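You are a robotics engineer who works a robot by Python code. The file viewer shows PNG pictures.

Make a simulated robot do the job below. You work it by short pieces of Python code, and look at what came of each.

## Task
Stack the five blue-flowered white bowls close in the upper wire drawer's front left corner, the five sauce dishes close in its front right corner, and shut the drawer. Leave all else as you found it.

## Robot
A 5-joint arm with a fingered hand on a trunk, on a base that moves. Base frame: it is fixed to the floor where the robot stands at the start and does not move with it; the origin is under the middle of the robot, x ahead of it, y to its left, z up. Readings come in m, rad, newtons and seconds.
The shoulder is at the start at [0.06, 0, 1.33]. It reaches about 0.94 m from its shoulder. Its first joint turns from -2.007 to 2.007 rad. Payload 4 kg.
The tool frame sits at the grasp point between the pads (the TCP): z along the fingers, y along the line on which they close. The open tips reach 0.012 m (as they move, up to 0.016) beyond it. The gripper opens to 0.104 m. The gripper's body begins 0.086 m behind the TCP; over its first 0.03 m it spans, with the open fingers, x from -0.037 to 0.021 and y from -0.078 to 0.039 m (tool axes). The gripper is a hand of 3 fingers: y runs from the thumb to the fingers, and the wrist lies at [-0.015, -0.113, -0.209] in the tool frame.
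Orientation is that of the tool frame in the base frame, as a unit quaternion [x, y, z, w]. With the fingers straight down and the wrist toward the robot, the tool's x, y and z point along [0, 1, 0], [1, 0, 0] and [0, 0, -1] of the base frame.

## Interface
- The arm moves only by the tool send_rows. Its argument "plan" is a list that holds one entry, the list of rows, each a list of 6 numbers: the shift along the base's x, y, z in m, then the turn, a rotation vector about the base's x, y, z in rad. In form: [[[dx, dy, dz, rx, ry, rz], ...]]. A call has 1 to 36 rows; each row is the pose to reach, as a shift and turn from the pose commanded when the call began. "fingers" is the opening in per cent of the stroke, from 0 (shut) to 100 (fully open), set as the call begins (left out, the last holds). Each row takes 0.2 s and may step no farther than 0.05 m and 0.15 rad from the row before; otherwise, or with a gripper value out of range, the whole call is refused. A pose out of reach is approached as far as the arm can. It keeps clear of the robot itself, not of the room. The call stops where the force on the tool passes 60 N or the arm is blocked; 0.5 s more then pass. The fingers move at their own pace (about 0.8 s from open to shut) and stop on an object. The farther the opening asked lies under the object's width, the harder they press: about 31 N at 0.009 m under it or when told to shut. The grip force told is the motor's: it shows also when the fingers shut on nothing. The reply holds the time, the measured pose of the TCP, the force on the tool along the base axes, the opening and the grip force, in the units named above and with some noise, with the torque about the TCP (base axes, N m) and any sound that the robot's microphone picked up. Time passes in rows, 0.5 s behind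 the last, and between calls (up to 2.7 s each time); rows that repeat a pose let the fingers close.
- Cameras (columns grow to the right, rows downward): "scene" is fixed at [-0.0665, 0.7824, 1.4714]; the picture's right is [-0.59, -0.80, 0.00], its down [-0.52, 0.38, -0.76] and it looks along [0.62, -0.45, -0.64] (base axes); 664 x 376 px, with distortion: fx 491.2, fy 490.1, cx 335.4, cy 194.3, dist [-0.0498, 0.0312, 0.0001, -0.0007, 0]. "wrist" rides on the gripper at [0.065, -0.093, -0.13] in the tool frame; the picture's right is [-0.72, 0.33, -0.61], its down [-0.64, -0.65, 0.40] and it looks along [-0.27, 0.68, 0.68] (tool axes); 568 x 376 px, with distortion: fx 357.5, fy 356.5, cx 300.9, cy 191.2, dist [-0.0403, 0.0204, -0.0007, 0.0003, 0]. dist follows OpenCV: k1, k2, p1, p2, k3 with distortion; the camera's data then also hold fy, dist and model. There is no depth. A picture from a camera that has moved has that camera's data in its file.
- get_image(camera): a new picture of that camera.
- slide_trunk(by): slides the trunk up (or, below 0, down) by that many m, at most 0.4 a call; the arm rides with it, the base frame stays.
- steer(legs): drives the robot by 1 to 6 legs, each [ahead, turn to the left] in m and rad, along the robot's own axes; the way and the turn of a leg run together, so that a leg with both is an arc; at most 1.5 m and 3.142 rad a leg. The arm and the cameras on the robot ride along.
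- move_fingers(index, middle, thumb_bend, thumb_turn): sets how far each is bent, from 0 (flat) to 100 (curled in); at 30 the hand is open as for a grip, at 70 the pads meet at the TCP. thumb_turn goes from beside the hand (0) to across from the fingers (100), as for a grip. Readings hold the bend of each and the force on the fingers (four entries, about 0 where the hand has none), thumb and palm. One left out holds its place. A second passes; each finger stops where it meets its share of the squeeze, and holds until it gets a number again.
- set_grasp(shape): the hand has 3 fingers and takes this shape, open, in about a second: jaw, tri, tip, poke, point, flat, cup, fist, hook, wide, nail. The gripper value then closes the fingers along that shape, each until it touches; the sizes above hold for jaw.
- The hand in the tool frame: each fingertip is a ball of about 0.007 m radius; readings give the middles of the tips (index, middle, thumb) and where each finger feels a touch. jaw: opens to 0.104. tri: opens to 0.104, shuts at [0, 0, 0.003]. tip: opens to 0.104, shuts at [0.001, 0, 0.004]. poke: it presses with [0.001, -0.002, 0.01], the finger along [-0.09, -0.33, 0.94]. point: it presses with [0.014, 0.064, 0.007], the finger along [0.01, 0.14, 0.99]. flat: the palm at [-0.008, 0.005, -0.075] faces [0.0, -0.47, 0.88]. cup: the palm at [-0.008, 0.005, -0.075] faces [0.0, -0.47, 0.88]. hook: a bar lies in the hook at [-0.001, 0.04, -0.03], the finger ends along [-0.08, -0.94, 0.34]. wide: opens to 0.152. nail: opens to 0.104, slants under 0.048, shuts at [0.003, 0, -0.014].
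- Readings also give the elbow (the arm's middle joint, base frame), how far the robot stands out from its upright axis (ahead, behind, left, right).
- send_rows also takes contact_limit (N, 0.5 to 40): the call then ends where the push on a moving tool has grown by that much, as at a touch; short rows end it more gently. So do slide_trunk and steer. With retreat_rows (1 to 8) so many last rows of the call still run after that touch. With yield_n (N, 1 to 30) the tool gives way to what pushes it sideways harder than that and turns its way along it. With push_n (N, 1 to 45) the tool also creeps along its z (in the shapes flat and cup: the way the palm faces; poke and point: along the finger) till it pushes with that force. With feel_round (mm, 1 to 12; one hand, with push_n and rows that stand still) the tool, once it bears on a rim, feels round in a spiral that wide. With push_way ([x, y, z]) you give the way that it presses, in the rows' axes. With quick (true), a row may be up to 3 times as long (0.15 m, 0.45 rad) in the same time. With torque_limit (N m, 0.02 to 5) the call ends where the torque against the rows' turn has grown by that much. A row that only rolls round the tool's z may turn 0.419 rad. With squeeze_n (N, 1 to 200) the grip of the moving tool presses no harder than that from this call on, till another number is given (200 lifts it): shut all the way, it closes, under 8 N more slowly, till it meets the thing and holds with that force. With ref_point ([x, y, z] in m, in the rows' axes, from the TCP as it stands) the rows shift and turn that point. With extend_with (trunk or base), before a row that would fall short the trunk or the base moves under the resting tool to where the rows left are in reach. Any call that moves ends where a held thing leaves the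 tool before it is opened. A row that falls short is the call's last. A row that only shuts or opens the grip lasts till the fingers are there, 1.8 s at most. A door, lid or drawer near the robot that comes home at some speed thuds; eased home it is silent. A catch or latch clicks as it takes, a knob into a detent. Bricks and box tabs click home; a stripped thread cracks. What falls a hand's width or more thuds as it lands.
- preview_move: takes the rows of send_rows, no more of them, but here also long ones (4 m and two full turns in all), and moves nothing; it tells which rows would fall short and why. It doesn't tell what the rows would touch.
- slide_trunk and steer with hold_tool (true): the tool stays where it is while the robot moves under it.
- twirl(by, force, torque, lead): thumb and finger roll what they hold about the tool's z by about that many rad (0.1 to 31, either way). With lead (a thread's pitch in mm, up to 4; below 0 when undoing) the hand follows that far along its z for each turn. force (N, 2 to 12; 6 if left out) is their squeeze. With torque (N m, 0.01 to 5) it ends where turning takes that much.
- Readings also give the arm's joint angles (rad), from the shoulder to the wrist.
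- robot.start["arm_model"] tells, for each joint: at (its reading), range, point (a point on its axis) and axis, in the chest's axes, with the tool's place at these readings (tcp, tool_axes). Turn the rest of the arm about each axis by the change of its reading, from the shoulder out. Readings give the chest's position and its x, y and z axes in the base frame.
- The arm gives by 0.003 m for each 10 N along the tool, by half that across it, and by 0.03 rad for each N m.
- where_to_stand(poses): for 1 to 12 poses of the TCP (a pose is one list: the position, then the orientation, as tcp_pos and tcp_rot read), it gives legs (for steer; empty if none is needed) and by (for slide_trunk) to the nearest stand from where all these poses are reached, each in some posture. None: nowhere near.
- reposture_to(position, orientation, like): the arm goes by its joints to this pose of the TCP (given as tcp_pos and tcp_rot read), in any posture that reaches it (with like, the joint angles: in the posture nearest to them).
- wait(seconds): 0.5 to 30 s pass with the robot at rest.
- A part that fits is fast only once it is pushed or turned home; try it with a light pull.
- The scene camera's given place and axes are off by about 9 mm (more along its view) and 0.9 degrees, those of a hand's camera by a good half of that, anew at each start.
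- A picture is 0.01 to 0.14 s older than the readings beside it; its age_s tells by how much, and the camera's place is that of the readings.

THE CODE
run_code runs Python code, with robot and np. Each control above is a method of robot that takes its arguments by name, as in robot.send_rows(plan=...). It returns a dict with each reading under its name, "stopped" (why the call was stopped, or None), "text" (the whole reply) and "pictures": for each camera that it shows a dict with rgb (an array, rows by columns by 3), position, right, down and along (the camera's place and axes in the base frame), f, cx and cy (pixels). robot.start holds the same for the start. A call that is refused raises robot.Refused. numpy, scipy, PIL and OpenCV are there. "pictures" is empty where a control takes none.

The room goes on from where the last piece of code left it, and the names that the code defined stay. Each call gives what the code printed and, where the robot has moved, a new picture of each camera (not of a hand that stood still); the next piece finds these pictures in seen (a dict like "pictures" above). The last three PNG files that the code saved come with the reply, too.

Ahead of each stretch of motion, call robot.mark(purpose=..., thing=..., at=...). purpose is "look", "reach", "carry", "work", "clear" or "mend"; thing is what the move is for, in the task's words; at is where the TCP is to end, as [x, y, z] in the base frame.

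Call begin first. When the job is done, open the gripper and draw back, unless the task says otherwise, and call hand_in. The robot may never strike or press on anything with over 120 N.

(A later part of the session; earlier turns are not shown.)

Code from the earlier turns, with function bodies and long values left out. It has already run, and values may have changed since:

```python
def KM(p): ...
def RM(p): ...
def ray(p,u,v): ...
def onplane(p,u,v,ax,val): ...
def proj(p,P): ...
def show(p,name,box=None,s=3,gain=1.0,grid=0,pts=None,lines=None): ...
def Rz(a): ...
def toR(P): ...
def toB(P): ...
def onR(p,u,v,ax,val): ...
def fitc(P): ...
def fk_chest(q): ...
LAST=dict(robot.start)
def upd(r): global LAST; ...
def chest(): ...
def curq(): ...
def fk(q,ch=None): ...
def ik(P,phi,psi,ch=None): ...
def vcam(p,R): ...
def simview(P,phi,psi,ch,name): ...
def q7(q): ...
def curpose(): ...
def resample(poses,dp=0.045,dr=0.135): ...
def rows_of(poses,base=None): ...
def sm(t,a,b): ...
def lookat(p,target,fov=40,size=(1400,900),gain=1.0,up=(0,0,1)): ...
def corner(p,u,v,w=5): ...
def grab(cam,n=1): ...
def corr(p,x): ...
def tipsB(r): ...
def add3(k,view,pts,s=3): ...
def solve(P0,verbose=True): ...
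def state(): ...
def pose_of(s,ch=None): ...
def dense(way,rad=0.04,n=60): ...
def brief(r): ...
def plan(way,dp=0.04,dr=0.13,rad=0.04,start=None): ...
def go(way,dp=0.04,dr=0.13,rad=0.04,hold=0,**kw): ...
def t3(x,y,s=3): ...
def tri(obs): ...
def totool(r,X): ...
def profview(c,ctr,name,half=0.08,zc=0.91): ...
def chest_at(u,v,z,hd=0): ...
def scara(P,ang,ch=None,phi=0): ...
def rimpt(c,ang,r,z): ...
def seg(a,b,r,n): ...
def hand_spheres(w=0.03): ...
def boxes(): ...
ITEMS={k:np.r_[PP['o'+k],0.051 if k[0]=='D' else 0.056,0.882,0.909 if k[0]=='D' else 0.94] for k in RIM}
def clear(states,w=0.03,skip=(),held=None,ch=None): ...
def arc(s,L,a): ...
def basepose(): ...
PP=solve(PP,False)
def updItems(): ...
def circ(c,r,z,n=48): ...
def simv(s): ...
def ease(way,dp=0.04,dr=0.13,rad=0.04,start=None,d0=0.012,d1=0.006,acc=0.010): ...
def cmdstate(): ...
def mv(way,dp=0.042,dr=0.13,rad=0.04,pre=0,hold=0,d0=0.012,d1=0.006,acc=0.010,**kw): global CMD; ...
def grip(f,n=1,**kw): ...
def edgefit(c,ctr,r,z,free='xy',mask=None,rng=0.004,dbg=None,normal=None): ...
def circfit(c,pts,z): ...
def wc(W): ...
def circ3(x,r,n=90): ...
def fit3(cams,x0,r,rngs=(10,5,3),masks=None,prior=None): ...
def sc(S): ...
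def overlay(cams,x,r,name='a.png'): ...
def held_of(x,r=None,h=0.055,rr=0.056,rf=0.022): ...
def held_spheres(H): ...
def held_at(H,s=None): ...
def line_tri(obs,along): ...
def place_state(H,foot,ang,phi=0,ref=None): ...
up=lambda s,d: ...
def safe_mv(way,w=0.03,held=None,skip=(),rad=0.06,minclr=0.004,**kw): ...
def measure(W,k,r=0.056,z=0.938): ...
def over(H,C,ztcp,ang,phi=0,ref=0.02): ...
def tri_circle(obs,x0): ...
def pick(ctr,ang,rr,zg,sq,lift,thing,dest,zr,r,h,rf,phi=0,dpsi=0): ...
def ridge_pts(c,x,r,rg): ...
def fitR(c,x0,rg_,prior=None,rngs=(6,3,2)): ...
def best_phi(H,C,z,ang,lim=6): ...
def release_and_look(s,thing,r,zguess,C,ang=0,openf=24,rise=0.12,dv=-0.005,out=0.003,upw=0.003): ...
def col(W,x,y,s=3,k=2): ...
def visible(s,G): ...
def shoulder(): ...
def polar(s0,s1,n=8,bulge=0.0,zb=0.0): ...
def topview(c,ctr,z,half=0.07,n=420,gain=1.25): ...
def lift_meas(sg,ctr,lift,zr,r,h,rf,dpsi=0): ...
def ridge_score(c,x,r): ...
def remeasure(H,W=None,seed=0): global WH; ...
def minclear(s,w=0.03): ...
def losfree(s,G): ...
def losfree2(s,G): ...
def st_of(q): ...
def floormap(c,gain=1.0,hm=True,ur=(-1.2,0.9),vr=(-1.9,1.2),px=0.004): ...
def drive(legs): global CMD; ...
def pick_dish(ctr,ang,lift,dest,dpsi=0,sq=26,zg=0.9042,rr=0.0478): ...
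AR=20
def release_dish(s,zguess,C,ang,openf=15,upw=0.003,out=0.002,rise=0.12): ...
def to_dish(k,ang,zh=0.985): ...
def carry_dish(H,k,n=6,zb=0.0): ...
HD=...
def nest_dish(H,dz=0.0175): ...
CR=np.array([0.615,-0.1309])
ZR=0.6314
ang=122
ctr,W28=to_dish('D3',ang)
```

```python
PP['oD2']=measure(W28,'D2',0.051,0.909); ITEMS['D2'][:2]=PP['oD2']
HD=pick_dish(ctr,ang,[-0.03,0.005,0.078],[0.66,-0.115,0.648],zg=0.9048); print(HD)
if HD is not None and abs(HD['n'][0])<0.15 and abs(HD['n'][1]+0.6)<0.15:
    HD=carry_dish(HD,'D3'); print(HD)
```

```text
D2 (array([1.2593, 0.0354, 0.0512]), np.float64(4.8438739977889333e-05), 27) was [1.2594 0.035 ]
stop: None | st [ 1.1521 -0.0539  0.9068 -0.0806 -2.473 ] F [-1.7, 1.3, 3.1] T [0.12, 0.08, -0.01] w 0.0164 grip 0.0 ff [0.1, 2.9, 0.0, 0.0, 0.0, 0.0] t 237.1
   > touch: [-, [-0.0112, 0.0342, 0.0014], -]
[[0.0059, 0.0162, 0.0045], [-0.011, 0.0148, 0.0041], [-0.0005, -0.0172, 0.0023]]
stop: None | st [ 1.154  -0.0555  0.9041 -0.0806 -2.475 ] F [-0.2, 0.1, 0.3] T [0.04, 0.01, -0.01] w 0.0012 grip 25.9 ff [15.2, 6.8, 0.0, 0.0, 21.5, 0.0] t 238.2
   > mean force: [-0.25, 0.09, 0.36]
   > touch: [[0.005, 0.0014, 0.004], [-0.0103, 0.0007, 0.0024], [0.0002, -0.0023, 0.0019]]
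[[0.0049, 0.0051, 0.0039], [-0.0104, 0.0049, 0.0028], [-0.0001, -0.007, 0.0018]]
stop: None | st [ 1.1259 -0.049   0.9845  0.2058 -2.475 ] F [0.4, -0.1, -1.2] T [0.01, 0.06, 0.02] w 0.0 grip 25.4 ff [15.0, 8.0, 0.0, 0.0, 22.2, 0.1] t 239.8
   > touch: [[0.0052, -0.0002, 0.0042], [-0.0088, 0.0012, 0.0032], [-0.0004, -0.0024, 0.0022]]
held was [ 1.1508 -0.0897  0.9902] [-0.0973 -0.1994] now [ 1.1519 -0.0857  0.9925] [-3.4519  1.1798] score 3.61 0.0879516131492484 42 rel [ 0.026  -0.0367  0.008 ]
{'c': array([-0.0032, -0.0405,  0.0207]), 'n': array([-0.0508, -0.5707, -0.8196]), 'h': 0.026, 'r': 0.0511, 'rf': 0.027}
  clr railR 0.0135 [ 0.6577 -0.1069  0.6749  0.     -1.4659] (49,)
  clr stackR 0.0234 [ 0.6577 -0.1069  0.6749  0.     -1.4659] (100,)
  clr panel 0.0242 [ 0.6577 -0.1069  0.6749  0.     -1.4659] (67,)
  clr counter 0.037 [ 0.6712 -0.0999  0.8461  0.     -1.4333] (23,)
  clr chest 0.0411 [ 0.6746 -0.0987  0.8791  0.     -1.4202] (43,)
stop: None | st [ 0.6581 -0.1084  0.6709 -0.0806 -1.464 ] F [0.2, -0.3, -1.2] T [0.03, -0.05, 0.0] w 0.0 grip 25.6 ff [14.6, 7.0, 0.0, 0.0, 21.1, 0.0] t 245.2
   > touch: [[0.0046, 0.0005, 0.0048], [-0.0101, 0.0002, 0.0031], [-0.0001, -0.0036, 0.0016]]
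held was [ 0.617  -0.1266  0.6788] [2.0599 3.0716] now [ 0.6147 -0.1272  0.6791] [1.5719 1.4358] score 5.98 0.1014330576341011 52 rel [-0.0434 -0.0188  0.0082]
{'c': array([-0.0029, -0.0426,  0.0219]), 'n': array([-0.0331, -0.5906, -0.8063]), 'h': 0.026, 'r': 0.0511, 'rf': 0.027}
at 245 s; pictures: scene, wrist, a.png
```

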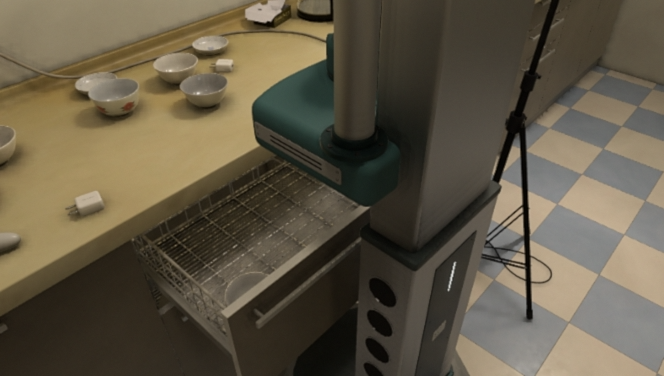

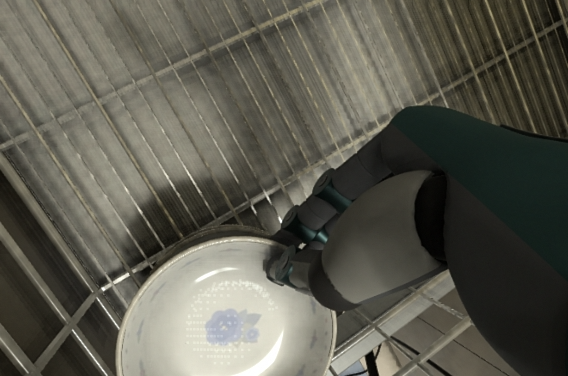

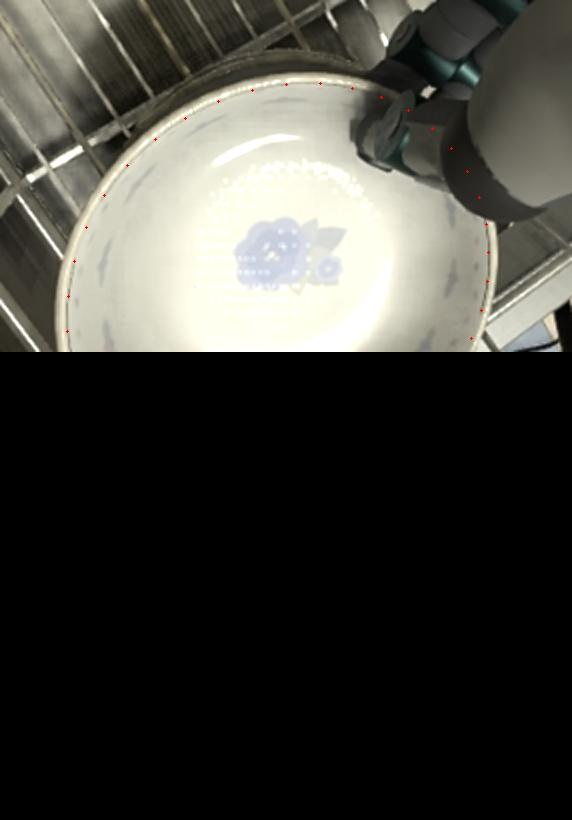

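```python
import inspect
print(state(), CR, ZR, HD)
print(ITEMS)
```

```text
[ 0.6581 -0.1084  0.6709 -0.0806 -1.464 ] [ 0.615  -0.1309] 0.6314 {'c': array([-0.0029, -0.0426,  0.0219]), 'n': array([-0.0331, -0.5906, -0.8063]), 'h': 0.026, 'r': 0.0511, 'rf': 0.027}
{'RED': array([1.1406, 0.3868, 0.056 , 0.882 , 0.9467]), 'B4': array([1.1667, 0.202 , 0.056 , 0.882 , 0.94  ]), 'B5': array([1.0138, 0.2257, 0.056 , 0.882 , 0.94  ]), 'B7': array([1.1511, 0.6658, 0.056 , 0.882 , 0.94  ]), 'D1': array([1.2804, 0.3681, 0.051 , 0.882 , 0.909 ]), 'D2': array([1.2593, 0.0354, 0.051 , 0.882 , 0.909 ]), 'plug1': array([0.865, 0.6  , 0.035, 0.882, 0.91 ]), 'plug2': array([1.13 , 0.09 , 0.035, 0.882, 0.91 ]), 'B9': array([1.0357, 0.7569, 0.056 , 0.882 , 0.94  ]), 'B8': array([1.1617, 0.7773, 0.056 , 0.882 , 0.94  ]), 'stackL': array([0.615, 0.453, 0.056, 0.596, 0.709]), 'kettle': array([ 1.215, -0.375,  0.1  ,  0.882,  1.13 ]), 'tea': array([ 1.31 , -0.24 ,  0.07 ,  0.882,  0.97 ]), 'strip': array([ 0.95 , -0.45 ,  0.12 ,  0.882,  0.93 ]), 'B10': array([0.885, 1.02 , 0.056, 0.882, 0.94 ]), 'red2': array([1.05 , 1.   , 0.056, 0.882, 0.945]), 'ctrl': array([0.89 , 0.8  , 0.07 , 0.882, 0.95 ]), 'stackR': array([ 0.615 , -0.1309,  0.051 ,  0.596 ,  0.6314])}
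at 245 s; pictures: none, as the robot has not moved
```

```python
x,W=nest_dish(HD)
```

```text
[ 0.6592 -0.1113  0.6489  0.     -1.467 ]
stop: None | st [ 0.66   -0.113   0.6494 -0.0806 -1.466 ] F [0.2, 0.9, -1.3] T [0.02, -0.04, 0.01] w 0.0 grip 26.0 ff [14.7, 7.9, 0.0, 0.0, 22.2, 0.0] t 247.1
   > touch: [[0.006, 0.0002, 0.0031], [-0.0106, 0.0015, 0.0037], [0.0003, -0.0029, 0.0019]]
stop: None | st [ 0.6609 -0.1125  0.6516 -0.0233 -1.463 ] F [0.4, 0.3, 0.1] T [-0.02, -0.02, 0.03] w 0.0224 grip 0.2 ff [0.0, 0.1, 0.0, 0.1, 0.1, 0.1] t 248.0
stop: None | st [ 0.667  -0.1052  0.7713  0.034  -1.435 ] F [-0.4, -0.1, 0.3] T [-0.02, -0.02, 0.0] w 0.0211 grip 0.1 ff [0.0, 0.1, 0.0, 0.1, 0.0, 0.1] t 250.1
top rim [ 0.6142 -0.1296  0.6408] tilt [-1.1116  0.0273] 0.13450820276022327 77
ridge [ 0.6142 -0.1293  0.6423] tilt [ 0.3694 -0.167 ] 0.15972700524841357 116
at 250 s; pictures: scene, wrist, a.png, b.png
```

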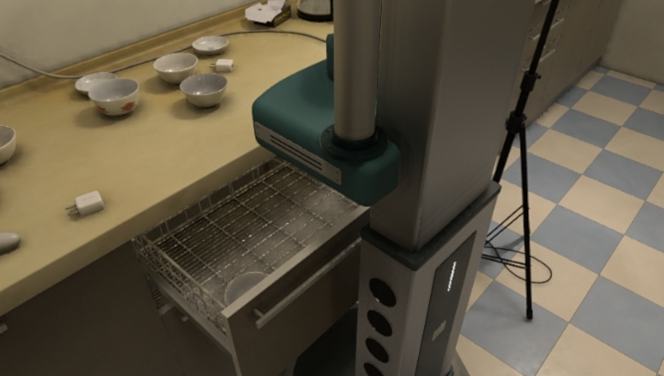

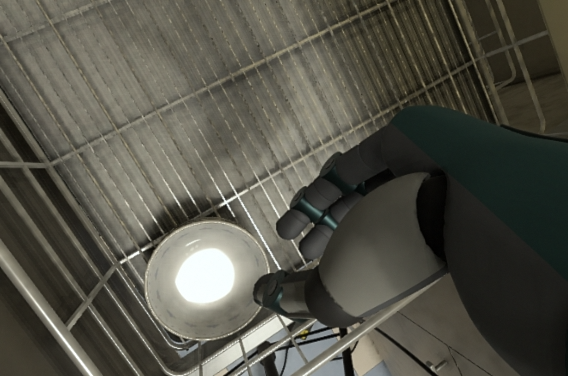

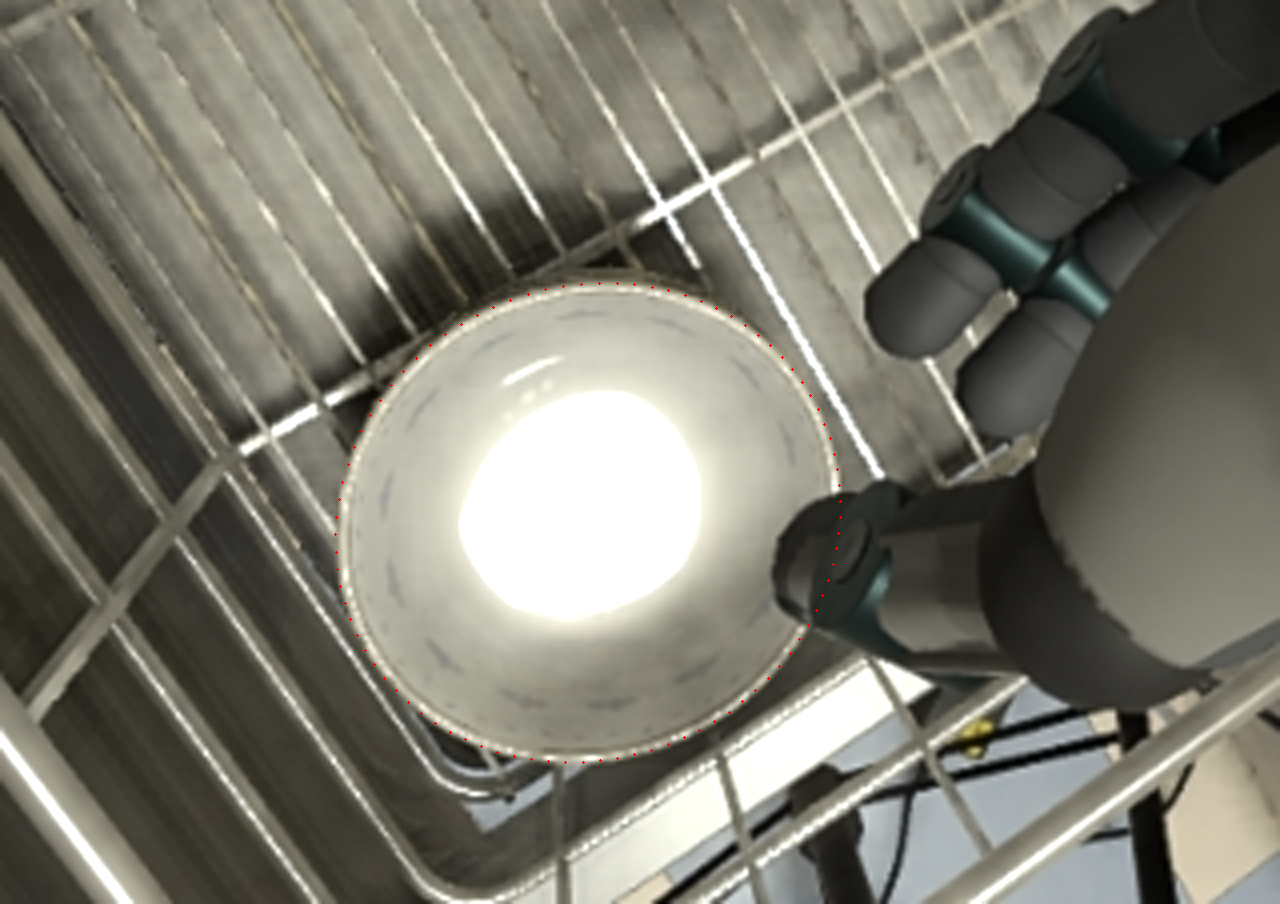

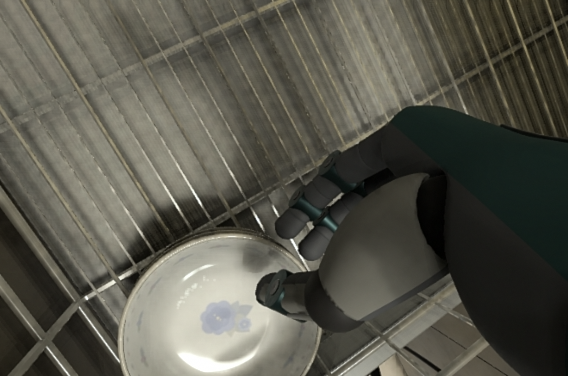

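```python
CR=np.array([0.6142,-0.1294]); ZR=0.6413
ITEMS['stackR']=np.array([*CR,0.051,0.596,ZR])
print(shoulder())
for k in ['D2','D1']:
    for ang in [-180,-165,-150,-135,-120,150,135]:
        try:
            s=scara(rimpt(PP['o'+k],ang,0.048,0.905),ang)
            print(k,ang,s, np.linalg.norm(s[:3]-shoulder()[:3]))
        except Exception as e: print(k,ang,e)
```

```text
[0.5439 0.2028 1.2193]
D2 -180 [1.2113 0.0354 0.905  0.     2.905 ] 0.7564344089546392
D2 -165 [1.2129 0.023  0.905  0.     2.6099] 0.7607177797939443
D2 -150 [1.2177 0.0114 0.905  0.     2.3187] 0.7677417645348539
D2 -135 [1.2253 0.0015 0.905  0.     2.0337] 0.7769613969543288
D2 -120 [ 1.2353 -0.0061  0.905   0.      1.7564] 0.7876838105137947
D2 150 [ 1.2177  0.0594  0.905   0.     -2.7894] 0.757205733966193
D2 135 [ 1.2253  0.0694  0.905   0.     -2.5017] 0.7621987888478668
D1 -180 [ 1.2324  0.3681  0.905   0.     -2.8722] 0.7746490988977242
D1 -165 [1.234  0.3557 0.905  0.     3.1178] 0.7735520322032947
D1 -150 [1.2388 0.3441 0.905  0.     2.823 ] 0.7756404359072349
D1 -135 [1.2464 0.3342 0.905  0.     2.5297] 0.7807475656463807
D1 -120 [1.2564 0.3265 0.905  0.     2.2408] 0.7884713588805872
D1 150 [ 1.2388  0.3921  0.905   0.     -2.3014] 0.7858042414201217
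D1 135 [ 1.2464  0.402   0.905   0.     -2.0271] 0.7949909695412608
at 250 s; pictures: none, as the robot has not moved
```

```python
for k in ['D2','D1']:
    for ang in [180,165,150,135,120,-165,-135]:
        ctr=PP['o'+k]
        print(k,ang,scara(rimpt(ctr,ang,0.048,0.905),ang))
        clear([scara(rimpt(ctr,ang,rr_,z_),ang) for rr_,z_ in((0.0478,0.905),(0.06,0.925),(0.06,0.95),(0.06,0.985))],w=0.018,skip=(k,'counter'))
S=grab('scene',6); show(S,'a.png',(40,10,320,140),s=4,gain=1.2)
```

```text
D2 180 [1.2113 0.0354 0.905  0.     2.905 ]
  clr plug2 0.0044 [1.2115 0.0354 0.905  0.     2.9051] (20,)
D2 165 [ 1.2129  0.0479  0.905   0.     -3.0825]
  clr UNREACH -1 [ 1.2013  0.051   0.985   0.     -3.0814] ()
D2 150 [ 1.2177  0.0594  0.905   0.     -2.7894]
  clr plug2 -0.0 [ 1.2179  0.0593  0.905   0.     -2.7895] (7,)
  clr B4 0.0291 [ 1.2073  0.0654  0.925   0.     -2.783 ] (21,)
D2 135 [ 1.2253  0.0694  0.905   0.     -2.5017]
  clr B4 0.0086 [ 1.2169  0.0779  0.925   0.     -2.4909] (21,)
  clr plug2 0.0109 [ 1.2255  0.0692  0.905   0.     -2.5018] (8,)
D2 120 [ 1.2353  0.077   0.905   0.     -2.2212]
  clr B4 0.0056 [ 1.2293  0.0874  0.925   0.     -2.2073] (21,)
  clr plug2 0.0326 [ 1.2354  0.0768  0.905   0.     -2.2214] (8,)
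D2 -165 [1.2129 0.023  0.905  0.     2.6099]
  clr plug2 0.0287 [1.2131 0.0231 0.905  0.     2.6101] (20,)
D2 -135 [1.2253 0.0015 0.905  0.     2.0337]
D1 180 [ 1.2324  0.3681  0.905   0.     -2.8722]
  clr RED -0.0105 [ 1.2326  0.3681  0.905   0.     -2.8722] (7,)
D1 165 [ 1.234   0.3805  0.905   0.     -2.5835]
  clr RED -0.0105 [ 1.2342  0.3805  0.905   0.     -2.5836] (7,)
D1 150 [ 1.2388  0.3921  0.905   0.     -2.3014]
  clr UNREACH -1 [ 1.2284  0.3981  0.985   0.     -2.2886] ()
D1 135 [ 1.2464  0.402   0.905   0.     -2.0271]
  clr UNREACH -1 [ 1.2379  0.4105  0.985   0.     -2.0122] ()
D1 120 [ 1.2564  0.4097  0.905   0.     -1.761 ]
  clr UNREACH -1 [ 1.2504  0.4201  0.985   0.     -1.7452] ()
D1 -165 [1.234  0.3557 0.905  0.     3.1178]
  clr UNREACH -1 [1.2224 0.3526 0.985  0.     3.1174] ()
D1 -135 [1.2464 0.3342 0.905  0.     2.5297]
  clr B4 0.0214 [1.2379 0.3257 0.925  0.     2.5194] (9,)
  clr RED 0.0244 [1.2466 0.3343 0.905  0.     2.5299] (35,)
at 250 s; pictures: a.png
```

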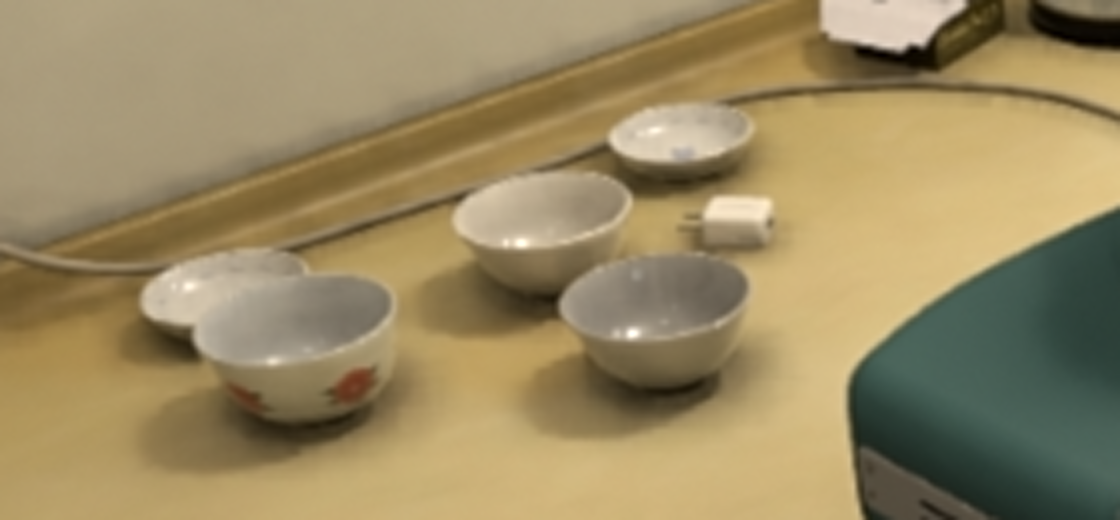

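```python
ctr,W=to_dish('D2',-135)
```

```text
clr counter 0.0326 [ 0.675  -0.1016  0.8392  0.     -1.4145] (23,)
  clr chest 0.0455 [ 0.6786 -0.1003  0.8847  0.     -1.4037] (43,)
stop: None | st [ 1.2174 -0.0081  0.9861 -0.1952  2.019 ] F [0.0, -1.0, 0.0] T [0.04, 0.0, 0.0] w 0.0166 grip 0.0 ff [0.0, 0.1, 0.0, 0.0, 0.1, 0.0] t 256.4
D2 (array([1.258 , 0.0327, 0.0508]), np.float64(2.201983199615065e-05), 67) was [1.2593 0.0354]
(array([ 1.2581,  0.0333,  0.908 , -0.0092, -0.    ]), np.float64(0.03333739391553896), 98)
[[0.006, 0.0157, 0.0045], [-0.011, 0.016, 0.0037], [0.0009, -0.0159, 0.0032]]
at 256 s; pictures: scene, wrist, a.png
```

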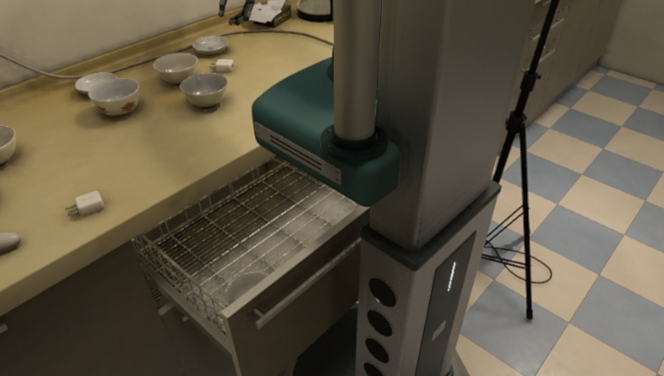

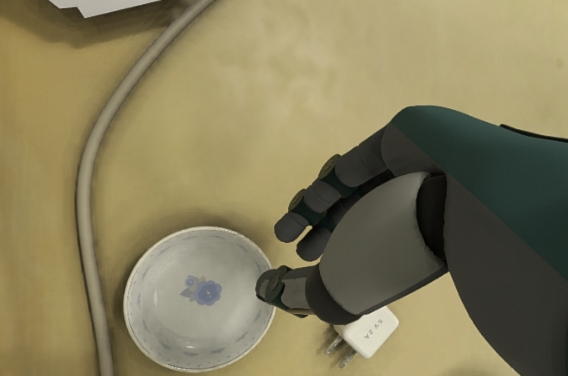

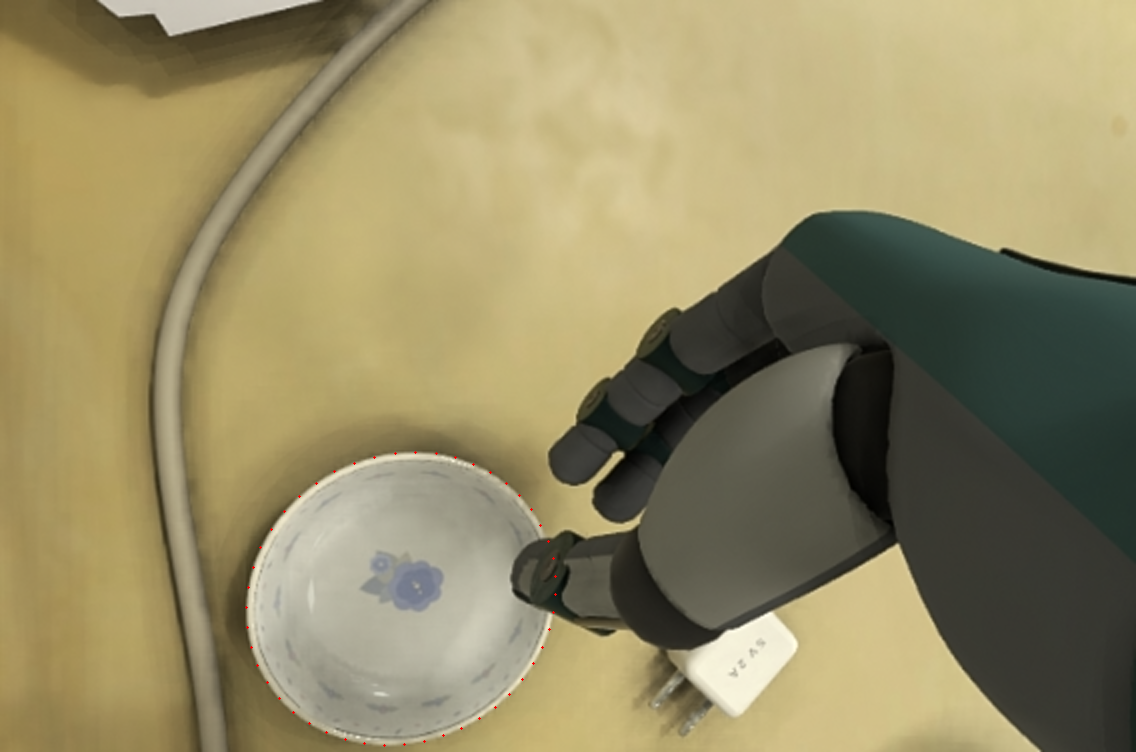

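```python
dest=np.array([0.659,-0.111,0.659])
HD=pick_dish(ctr,-135,[-0.03,0,0.078],dest,zg=0.9048)
```

```text
stop: None | st [ 1.2237 -0.0035  0.907  -0.0806  2.03  ] F [0.8, -0.8, 0.4] T [-0.06, 0.03, 0.01] w 0.0166 grip 0.1 ff [0.0, 0.4, 0.0, 0.1, 0.0, 0.0] t 258.0
   > touch: [-, [-0.0113, 0.0356, 0.0007], -]
[[0.006, 0.0157, 0.0045], [-0.011, 0.016, 0.0037], [0.0009, -0.0159, 0.0032]]
stop: None | st [ 1.2237 -0.0036  0.907  -0.1952  2.03  ] F [0.3, -0.3, 0.0] T [-0.02, -0.01, -0.01] w 0.0019 grip 25.7 ff [7.0, 2.9, 0.0, 0.1, 9.9, 0.0] t 259.1
   > mean force: [0.13, 0.12, 0.29]
   > touch: [[0.0064, 0.0004, 0.004], [-0.0099, 0.0009, 0.0042], [0.0003, -0.002, 0.0027]]
[[0.0066, 0.0053, 0.003], [-0.0112, 0.0056, 0.0019], [0.0005, -0.007, 0.0021]]
stop: None | st [ 1.1925 -0.0021  0.9825  0.0913  2.026 ] F [0.2, -0.4, 0.2] T [-0.08, 0.05, -0.02] w 0.0 grip 26.0 ff [14.6, 7.7, 0.0, 0.0, 21.6, 0.0] t 260.8
   > touch: [[0.0052, 0.0009, 0.0043], [-0.0098, 0.0, 0.0032], [-0.0001, -0.0015, 0.0028]]
held was [1.2268 0.0314 0.9881] [-0.1476 -0.0923] now [1.2253 0.0295 0.9881] [ 0.9414 -2.9702] score 5.7 0.1267303532734859 58 rel [0.0328 0.0316 0.0056]
at 261 s; pictures: scene, wrist, a.png
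```

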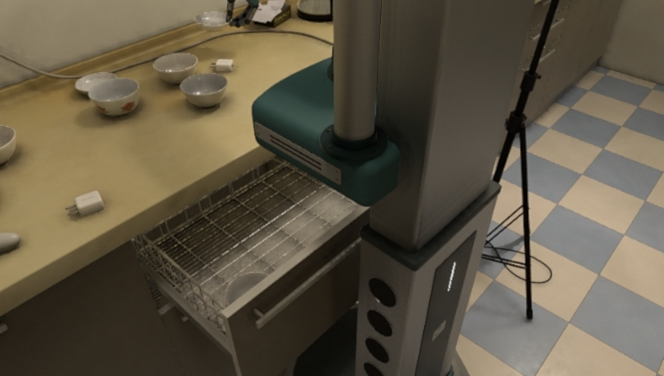

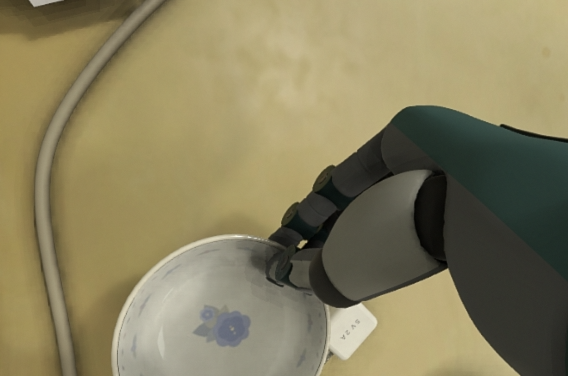

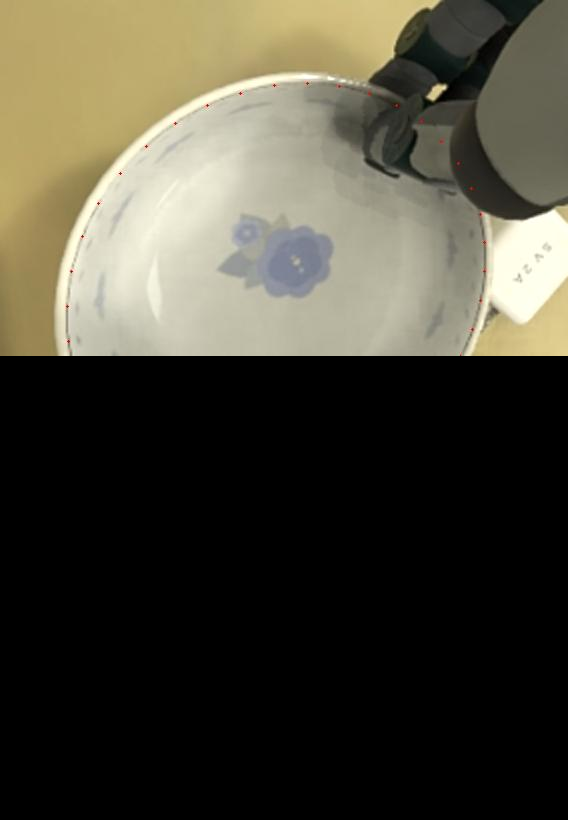

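```python
HD=carry_dish(HD,'D2',zb=0.01)
```

```text
clr railR 0.0152 [ 0.6587 -0.108   0.6848  0.     -1.465 ] (49,)
  clr stackR 0.0214 [ 0.6587 -0.108   0.6848  0.     -1.465 ] (102,)
  clr panel 0.0234 [ 0.6587 -0.108   0.6848  0.     -1.465 ] (67,)
  clr counter 0.037 [ 0.6712 -0.1009  0.8463  0.     -1.4352] (23,)
  clr chest 0.0416 [ 0.6742 -0.0996  0.8759  0.     -1.4231] (43,)
stop: None | st [ 0.6599 -0.1103  0.6825  0.034  -1.464 ] F [0.1, -0.1, -0.8] T [0.07, -0.03, -0.01] w 0.0 grip 25.6 ff [15.5, 8.4, 0.0, 0.0, 23.9, 0.1] t 267.2
   > touch: [[0.0072, 0.0014, 0.0041], [-0.0087, -0.0003, 0.0027], [0.0012, -0.0021, 0.0025]]
held was [ 0.617  -0.1257  0.6881] [0.2043 3.0294] now [ 0.615  -0.1274  0.6877] [-2.6385  2.4229] score 6.62 0.009878841830643269 60 rel [-0.0448 -0.017   0.0052]
at 267 s; pictures: scene, wrist, a.png
```

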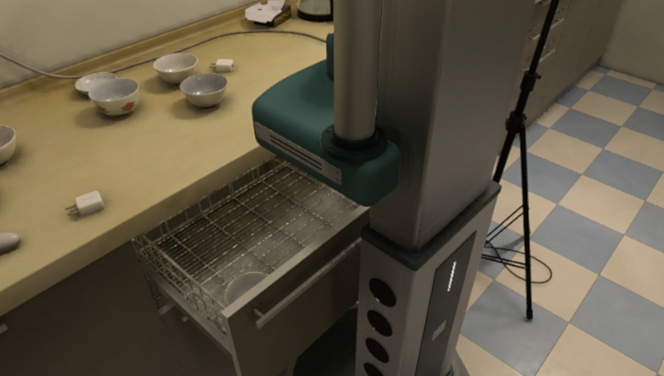

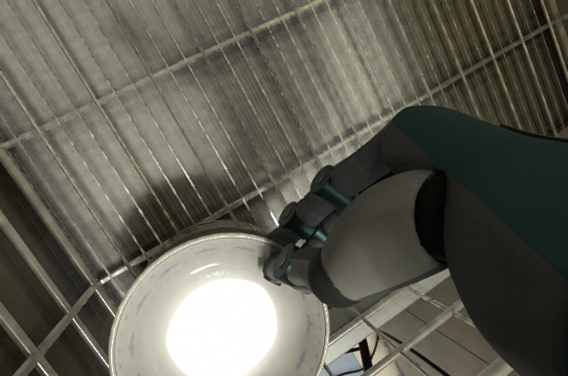

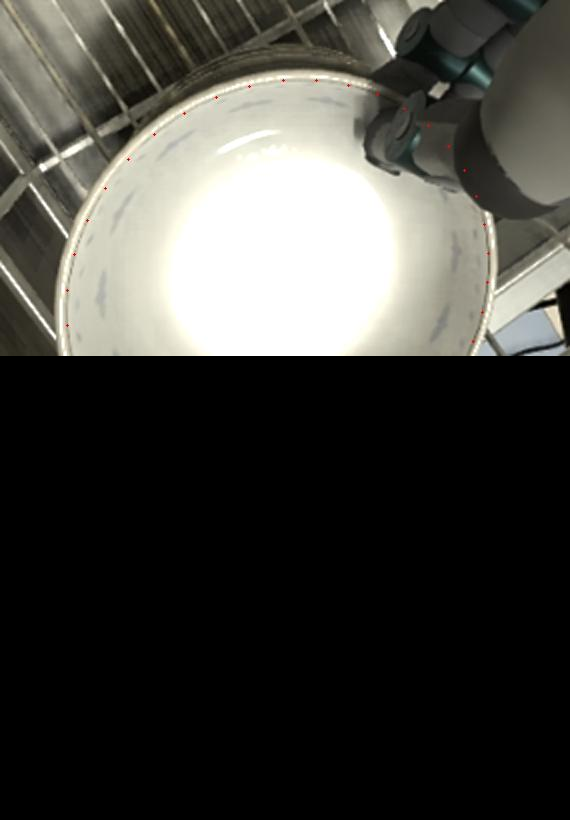

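```python
x,W=nest_dish(HD)
```

```text
[ 0.66   -0.1109  0.6588  0.     -1.464 ]
stop: None | st [ 0.6592 -0.1114  0.6576 -0.0233 -1.466 ] F [-0.1, 0.4, -1.0] T [0.0, -0.01, 0.02] w 0.0 grip 26.4 ff [15.4, 8.3, 0.0, 0.0, 23.9, 0.0] t 269.0
   > touch: [[0.0068, 0.0005, 0.0039], [-0.0096, -0.0003, 0.0033], [0.0015, -0.0026, 0.0023]]
stop: None | st [ 0.6635 -0.1109  0.6597  0.0913 -1.459 ] F [-0.8, 1.1, 0.4] T [0.0, -0.04, -0.02] w 0.0195 grip 0.0 ff [0.0, 0.1, 0.0, 0.0, 0.1, 0.0] t 269.9
stop: None | st [ 0.6708 -0.1029  0.7805  0.034  -1.429 ] F [-0.2, -0.9, -0.3] T [-0.01, 0.01, -0.02] w 0.0212 grip 0.0 ff [0.0, 0.0, 0.0, 0.1, 0.0, 0.1] t 271.9
top rim [ 0.6157 -0.1306  0.6461] tilt [-0.5873 -0.0456] 0.14308026041957111 78
ridge [ 0.6158 -0.1303  0.6479] tilt [ 1.1951 -0.7591] 0.14587789952917546 109
at 272 s; pictures: scene, wrist, a.png, b.png
```

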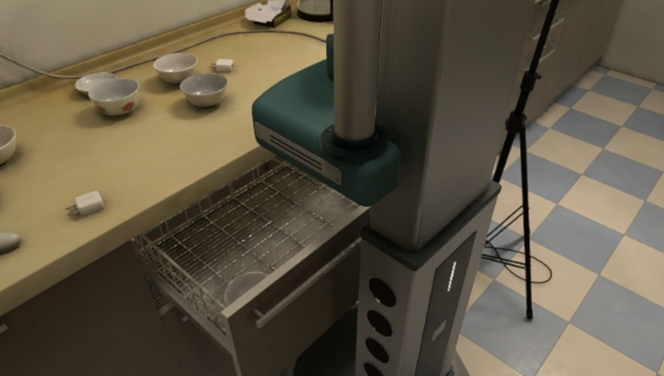

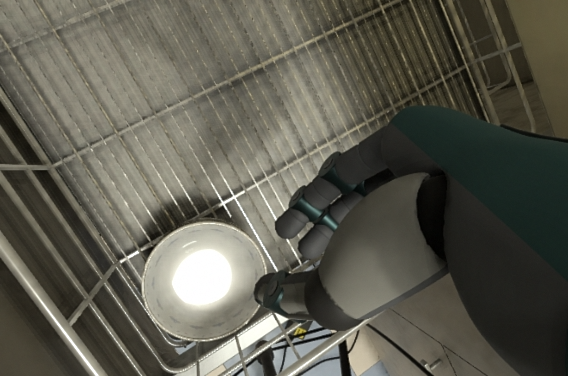

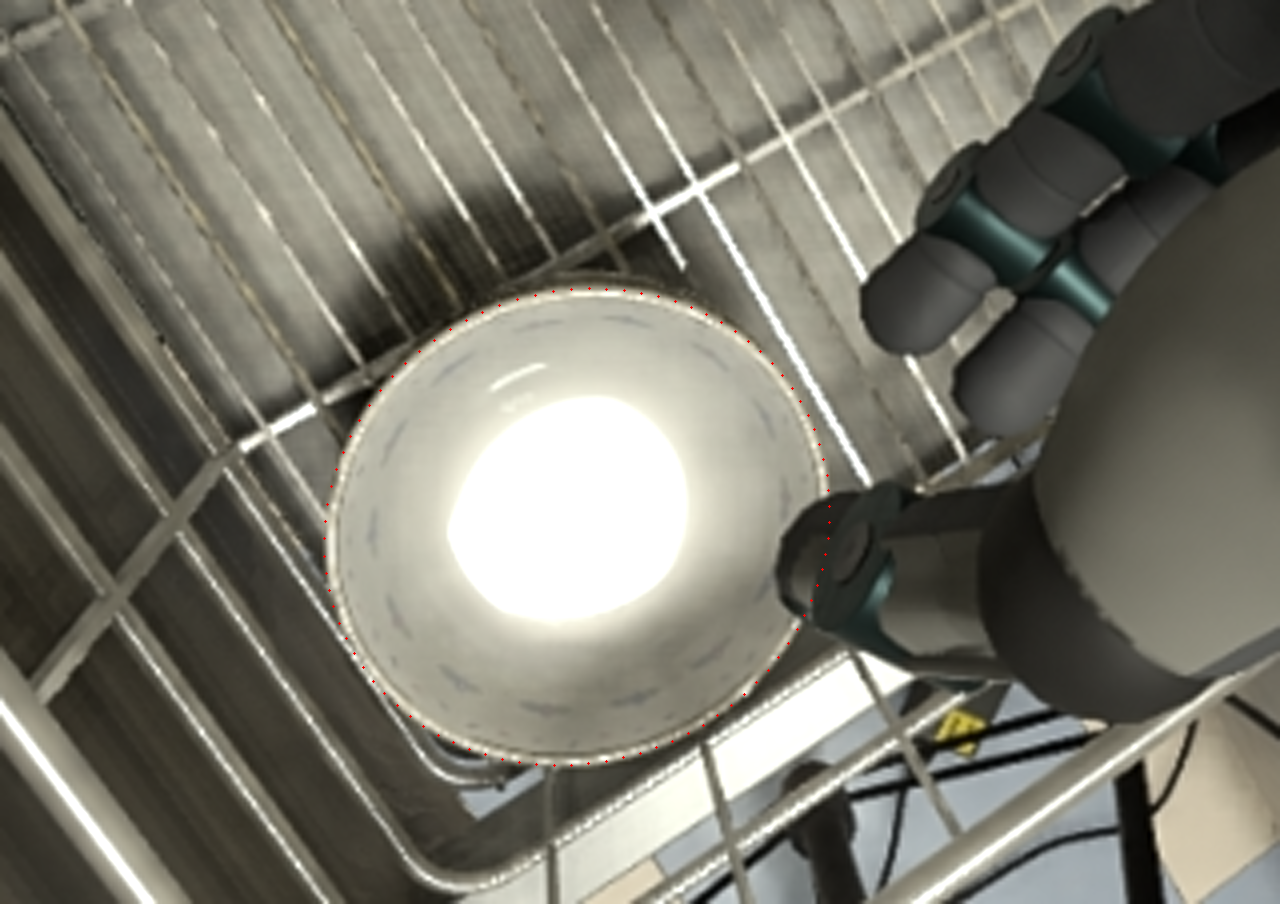

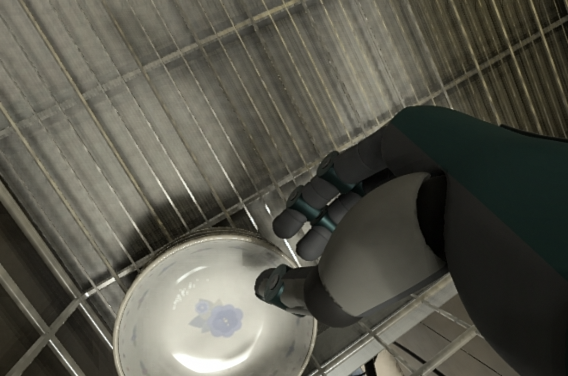

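```python
CR=np.array([0.6153,-0.1301]); ZR=0.648
ITEMS['stackR']=np.array([*CR,0.051,0.596,ZR])
k='D1'
for ang in (-135,-125,-115):
  for zh in (0.975,0.985):
    sA=scara([0.685,-0.098,0.965],AR); sh=scara(rimpt(PP['o'+k],ang,0.06,zh),ang)
    way=[sA]+polar(sA,sh,n=6,zb=0.03)
    print(ang,zh,sh)
    clear(dense([cmdstate()]+way,0.06)[::3],w=0.018)
    ps=ease(way,rad=0.06,start=cmdstate()); print(len(ps), robot.preview_move(plan=[rows_of(ps[-36:])])['text'][:300])
  print('  at pick'); clear([scara(rimpt(PP['o'+k],ang,rr_,z_),ang) for rr_,z_ in((0.0478,0.905),(0.06,0.925),(0.06,0.95))],w=0.018,skip=(k,'counter'))
```

```text
-135 0.975 [1.2379 0.3257 0.975  0.     2.5193]
  clr B4 0.0207 [1.2194 0.2721 0.9804 0.     2.2872] (15,)
  clr counter 0.0324 [ 0.6754 -0.1014  0.8441  0.     -1.4131] (23,)
  clr RED 0.04 [1.2374 0.3241 0.9752 0.     2.5125] (15,)
  clr chest 0.0454 [ 0.6784 -0.1003  0.882   0.     -1.4041] (43,)
  clr D1 0.0499 [1.2374 0.3241 0.9752 0.     2.5125] (0,)
30 every row is in reach
fingertips at the last pose, as now bent (base frame): [[1.152, 0.541, 0.961], [1.137, 0.551, 0.961], [1.162, 0.569, 0.984]]
-135 0.985 [1.2379 0.3257 0.985  0.     2.5193]
  clr B4 0.0301 [1.2194 0.2721 0.9898 0.     2.2874] (15,)
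  clr counter 0.0324 [ 0.6754 -0.1014  0.8441  0.     -1.4131] (23,)
  clr RED 0.0444 [1.2374 0.3241 0.9851 0.     2.5125] (15,)
  clr chest 0.0454 [ 0.6784 -0.1003  0.882   0.     -1.4041] (43,)
30 every row is in reach
fingertips at the last pose, as now bent (base frame): [[1.152, 0.541, 0.971], [1.137, 0.551, 0.971], [1.162, 0.569, 0.994]]
  at pick
  clr B4 0.0214 [1.2379 0.3257 0.925  0.     2.5193] (9,)
  clr RED 0.0243 [1.2466 0.3343 0.905  0.     2.5298] (35,)
-125 0.975 [1.2459 0.319  0.975  0.     2.3236]
  clr B4 0.0204 [1.2273 0.2678 0.9801 0.     2.1125] (15,)
  clr counter 0.0324 [ 0.6754 -0.1014  0.8441  0.     -1.4131] (23,)
  clr chest 0.0454 [ 0.6784 -0.1003  0.882   0.     -1.4041] (43,)
  clr D1 0.05 [1.2454 0.3174 0.9752 0.     2.3171] (0,)
29 every row is in reach
fingertips at the last pose, as now bent (base frame): [[1.163, 0.536, 0.961], [1.147, 0.543, 0.961], [1.169, 0.565, 0.984]]
-125 0.985 [1.2459 0.319  0.985  0.     2.3236]
  clr B4 0.0298 [1.2273 0.2678 0.9896 0.     2.1126] (15,)
  clr counter 0.0324 [ 0.6754 -0.1014  0.8441  0.     -1.4131] (23,)
  clr chest 0.0454 [ 0.6784 -0.1003  0.882   0.     -1.4041] (43,)
29 every row is in reach
fingertips at the last pose, as now bent (base frame): [[1.163, 0.536, 0.971], [1.147, 0.543, 0.971], [1.169, 0.565, 0.994]]
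  at pick
  clr B4 0.0162 [1.2459 0.319  0.925  0.     2.3236] (21,)
  clr RED 0.0378 [1.2529 0.329  0.905  0.     2.3366] (35,)
-115 0.975 [1.255  0.3137 0.975  0.     2.1311]
  clr B4 0.0207 [1.2345 0.2599 0.9804 0.     1.9209] (15,)
  clr counter 0.0324 [ 0.6754 -0.1014  0.8441  0.     -1.4131] (23,)
  clr chest 0.0454 [ 0.6784 -0.1003  0.882   0.     -1.4041] (43,)
  clr wall 0.0499 [1.2544 0.3121 0.9752 0.     2.125 ] (43,)
  clr D1 0.05 [1.2544 0.3121 0.9752 0.     2.125 ] (0,)
29 every row is in reach
fingertips at the last pose, as now bent (base frame): [[1.175, 0.533, 0.961], [1.158, 0.537, 0.961], [1.176, 0.562, 0.984]]
-115 0.985 [1.255  0.3137 0.985  0.     2.1311]
  clr B4 0.03 [1.2345 0.2599 0.9898 0.     1.921 ] (15,)
  clr counter 0.0324 [ 0.6754 -0.1014  0.8441  0.     -1.4131] (23,)
  clr chest 0.0454 [ 0.6784 -0.1003  0.882   0.     -1.4041] (43,)
  clr wall 0.0499 [1.2544 0.3121 0.9851 0.     2.125 ] (43,)
29 every row is in reach
fingertips at the last pose, as now bent (base frame): [[1.175, 0.533, 0.971], [1.158, 0.537, 0.971], [1.176, 0.562, 0.994]]
  at pick
  clr UNREACH -1 [1.2602 0.3248 0.905  0.     2.146 ] ()
  clr B4 0.0145 [1.255  0.3137 0.925  0.     2.1311] (21,)
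  clr wall 0.0494 [1.255  0.3137 0.925  0.     2.1311] (43,)
at 272 s; pictures: scene, wrist
```

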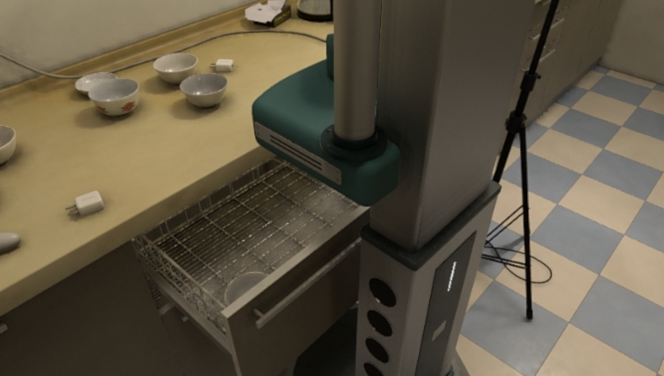

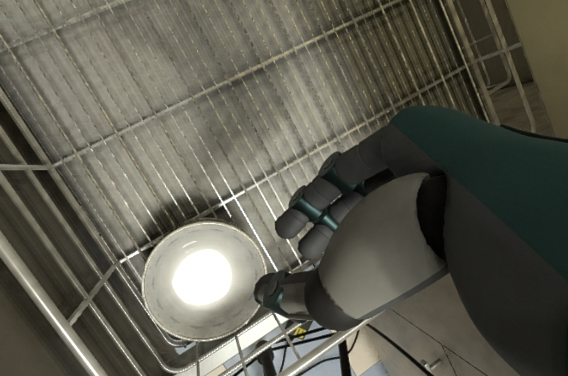

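```python
def to_dish(k,ang,zh=0.985,zb=0.015):
    robot.mark(purpose='reach',thing='sauce dish',at=[float(v) for v in toB(rimpt(PP['o'+k],ang,0.048,0.905))])
    sA=scara([0.685,-0.098,0.965],AR); sh=scara(rimpt(PP['o'+k],ang,0.06,zh),ang)
    safe_mv([sA]+polar(sA,sh,n=6,zb=zb),w=0.018,fingers=17)
    W=grab('wrist',6); ctr=measure(W,k,0.051,0.909); xx=fitR(wc(W),np.r_[ctr,0.909,0,0],0.0486,rngs=(3,2)); print(xx)
    show(W,'a.png',None,s=2,gain=1.1,pts=proj(wc(W),circ(ctr,0.051,0.909))); print(LAST['fingertips'])
    clear([scara(rimpt(ctr,ang,rr_,z_),ang) for rr_,z_ in ((0.0478,0.905),(0.06,0.925),(0.06,0.95))],w=0.018,skip=(k,'counter'))
    return ctr,W
ctr,W=to_dish('D1',-133,zb=0.03)
```

```text
clr B4 0.03 [1.2205 0.2699 0.9898 0.     2.2469] (15,)
  clr counter 0.0324 [ 0.6754 -0.1014  0.8441  0.     -1.4131] (23,)
  clr chest 0.0455 [ 0.6779 -0.1005  0.8757  0.     -1.4056] (43,)
  clr RED 0.048 [1.2383 0.3211 0.9853 0.     2.4664] (15,)
stop: None | st [ 1.2372  0.3238  0.9838 -0.3671  2.484 ] F [-0.2, 0.3, -0.3] T [0.0, 0.03, 0.0] w 0.0176 grip 0.1 ff [0.0, 0.1, 0.0, 0.0, 0.0, 0.1] t 278.0
D1 (array([1.2803, 0.3706, 0.0514]), np.float64(4.453464114572217e-05), 62) was [1.2804 0.3681]
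(array([ 1.2804,  0.3702,  0.9101,  0.0028, -0.001 ]), np.float64(0.04232487857438497), 87)
[[0.0053, 0.0153, 0.004], [-0.0105, 0.0156, 0.0028], [-0.0006, -0.0168, 0.0034]]
  clr B4 0.0227 [1.2394 0.3267 0.925  0.     2.483 ] (9,)
  clr RED 0.0254 [1.2477 0.3356 0.905  0.     2.494 ] (35,)
at 278 s; pictures: scene, wrist, a.png
```

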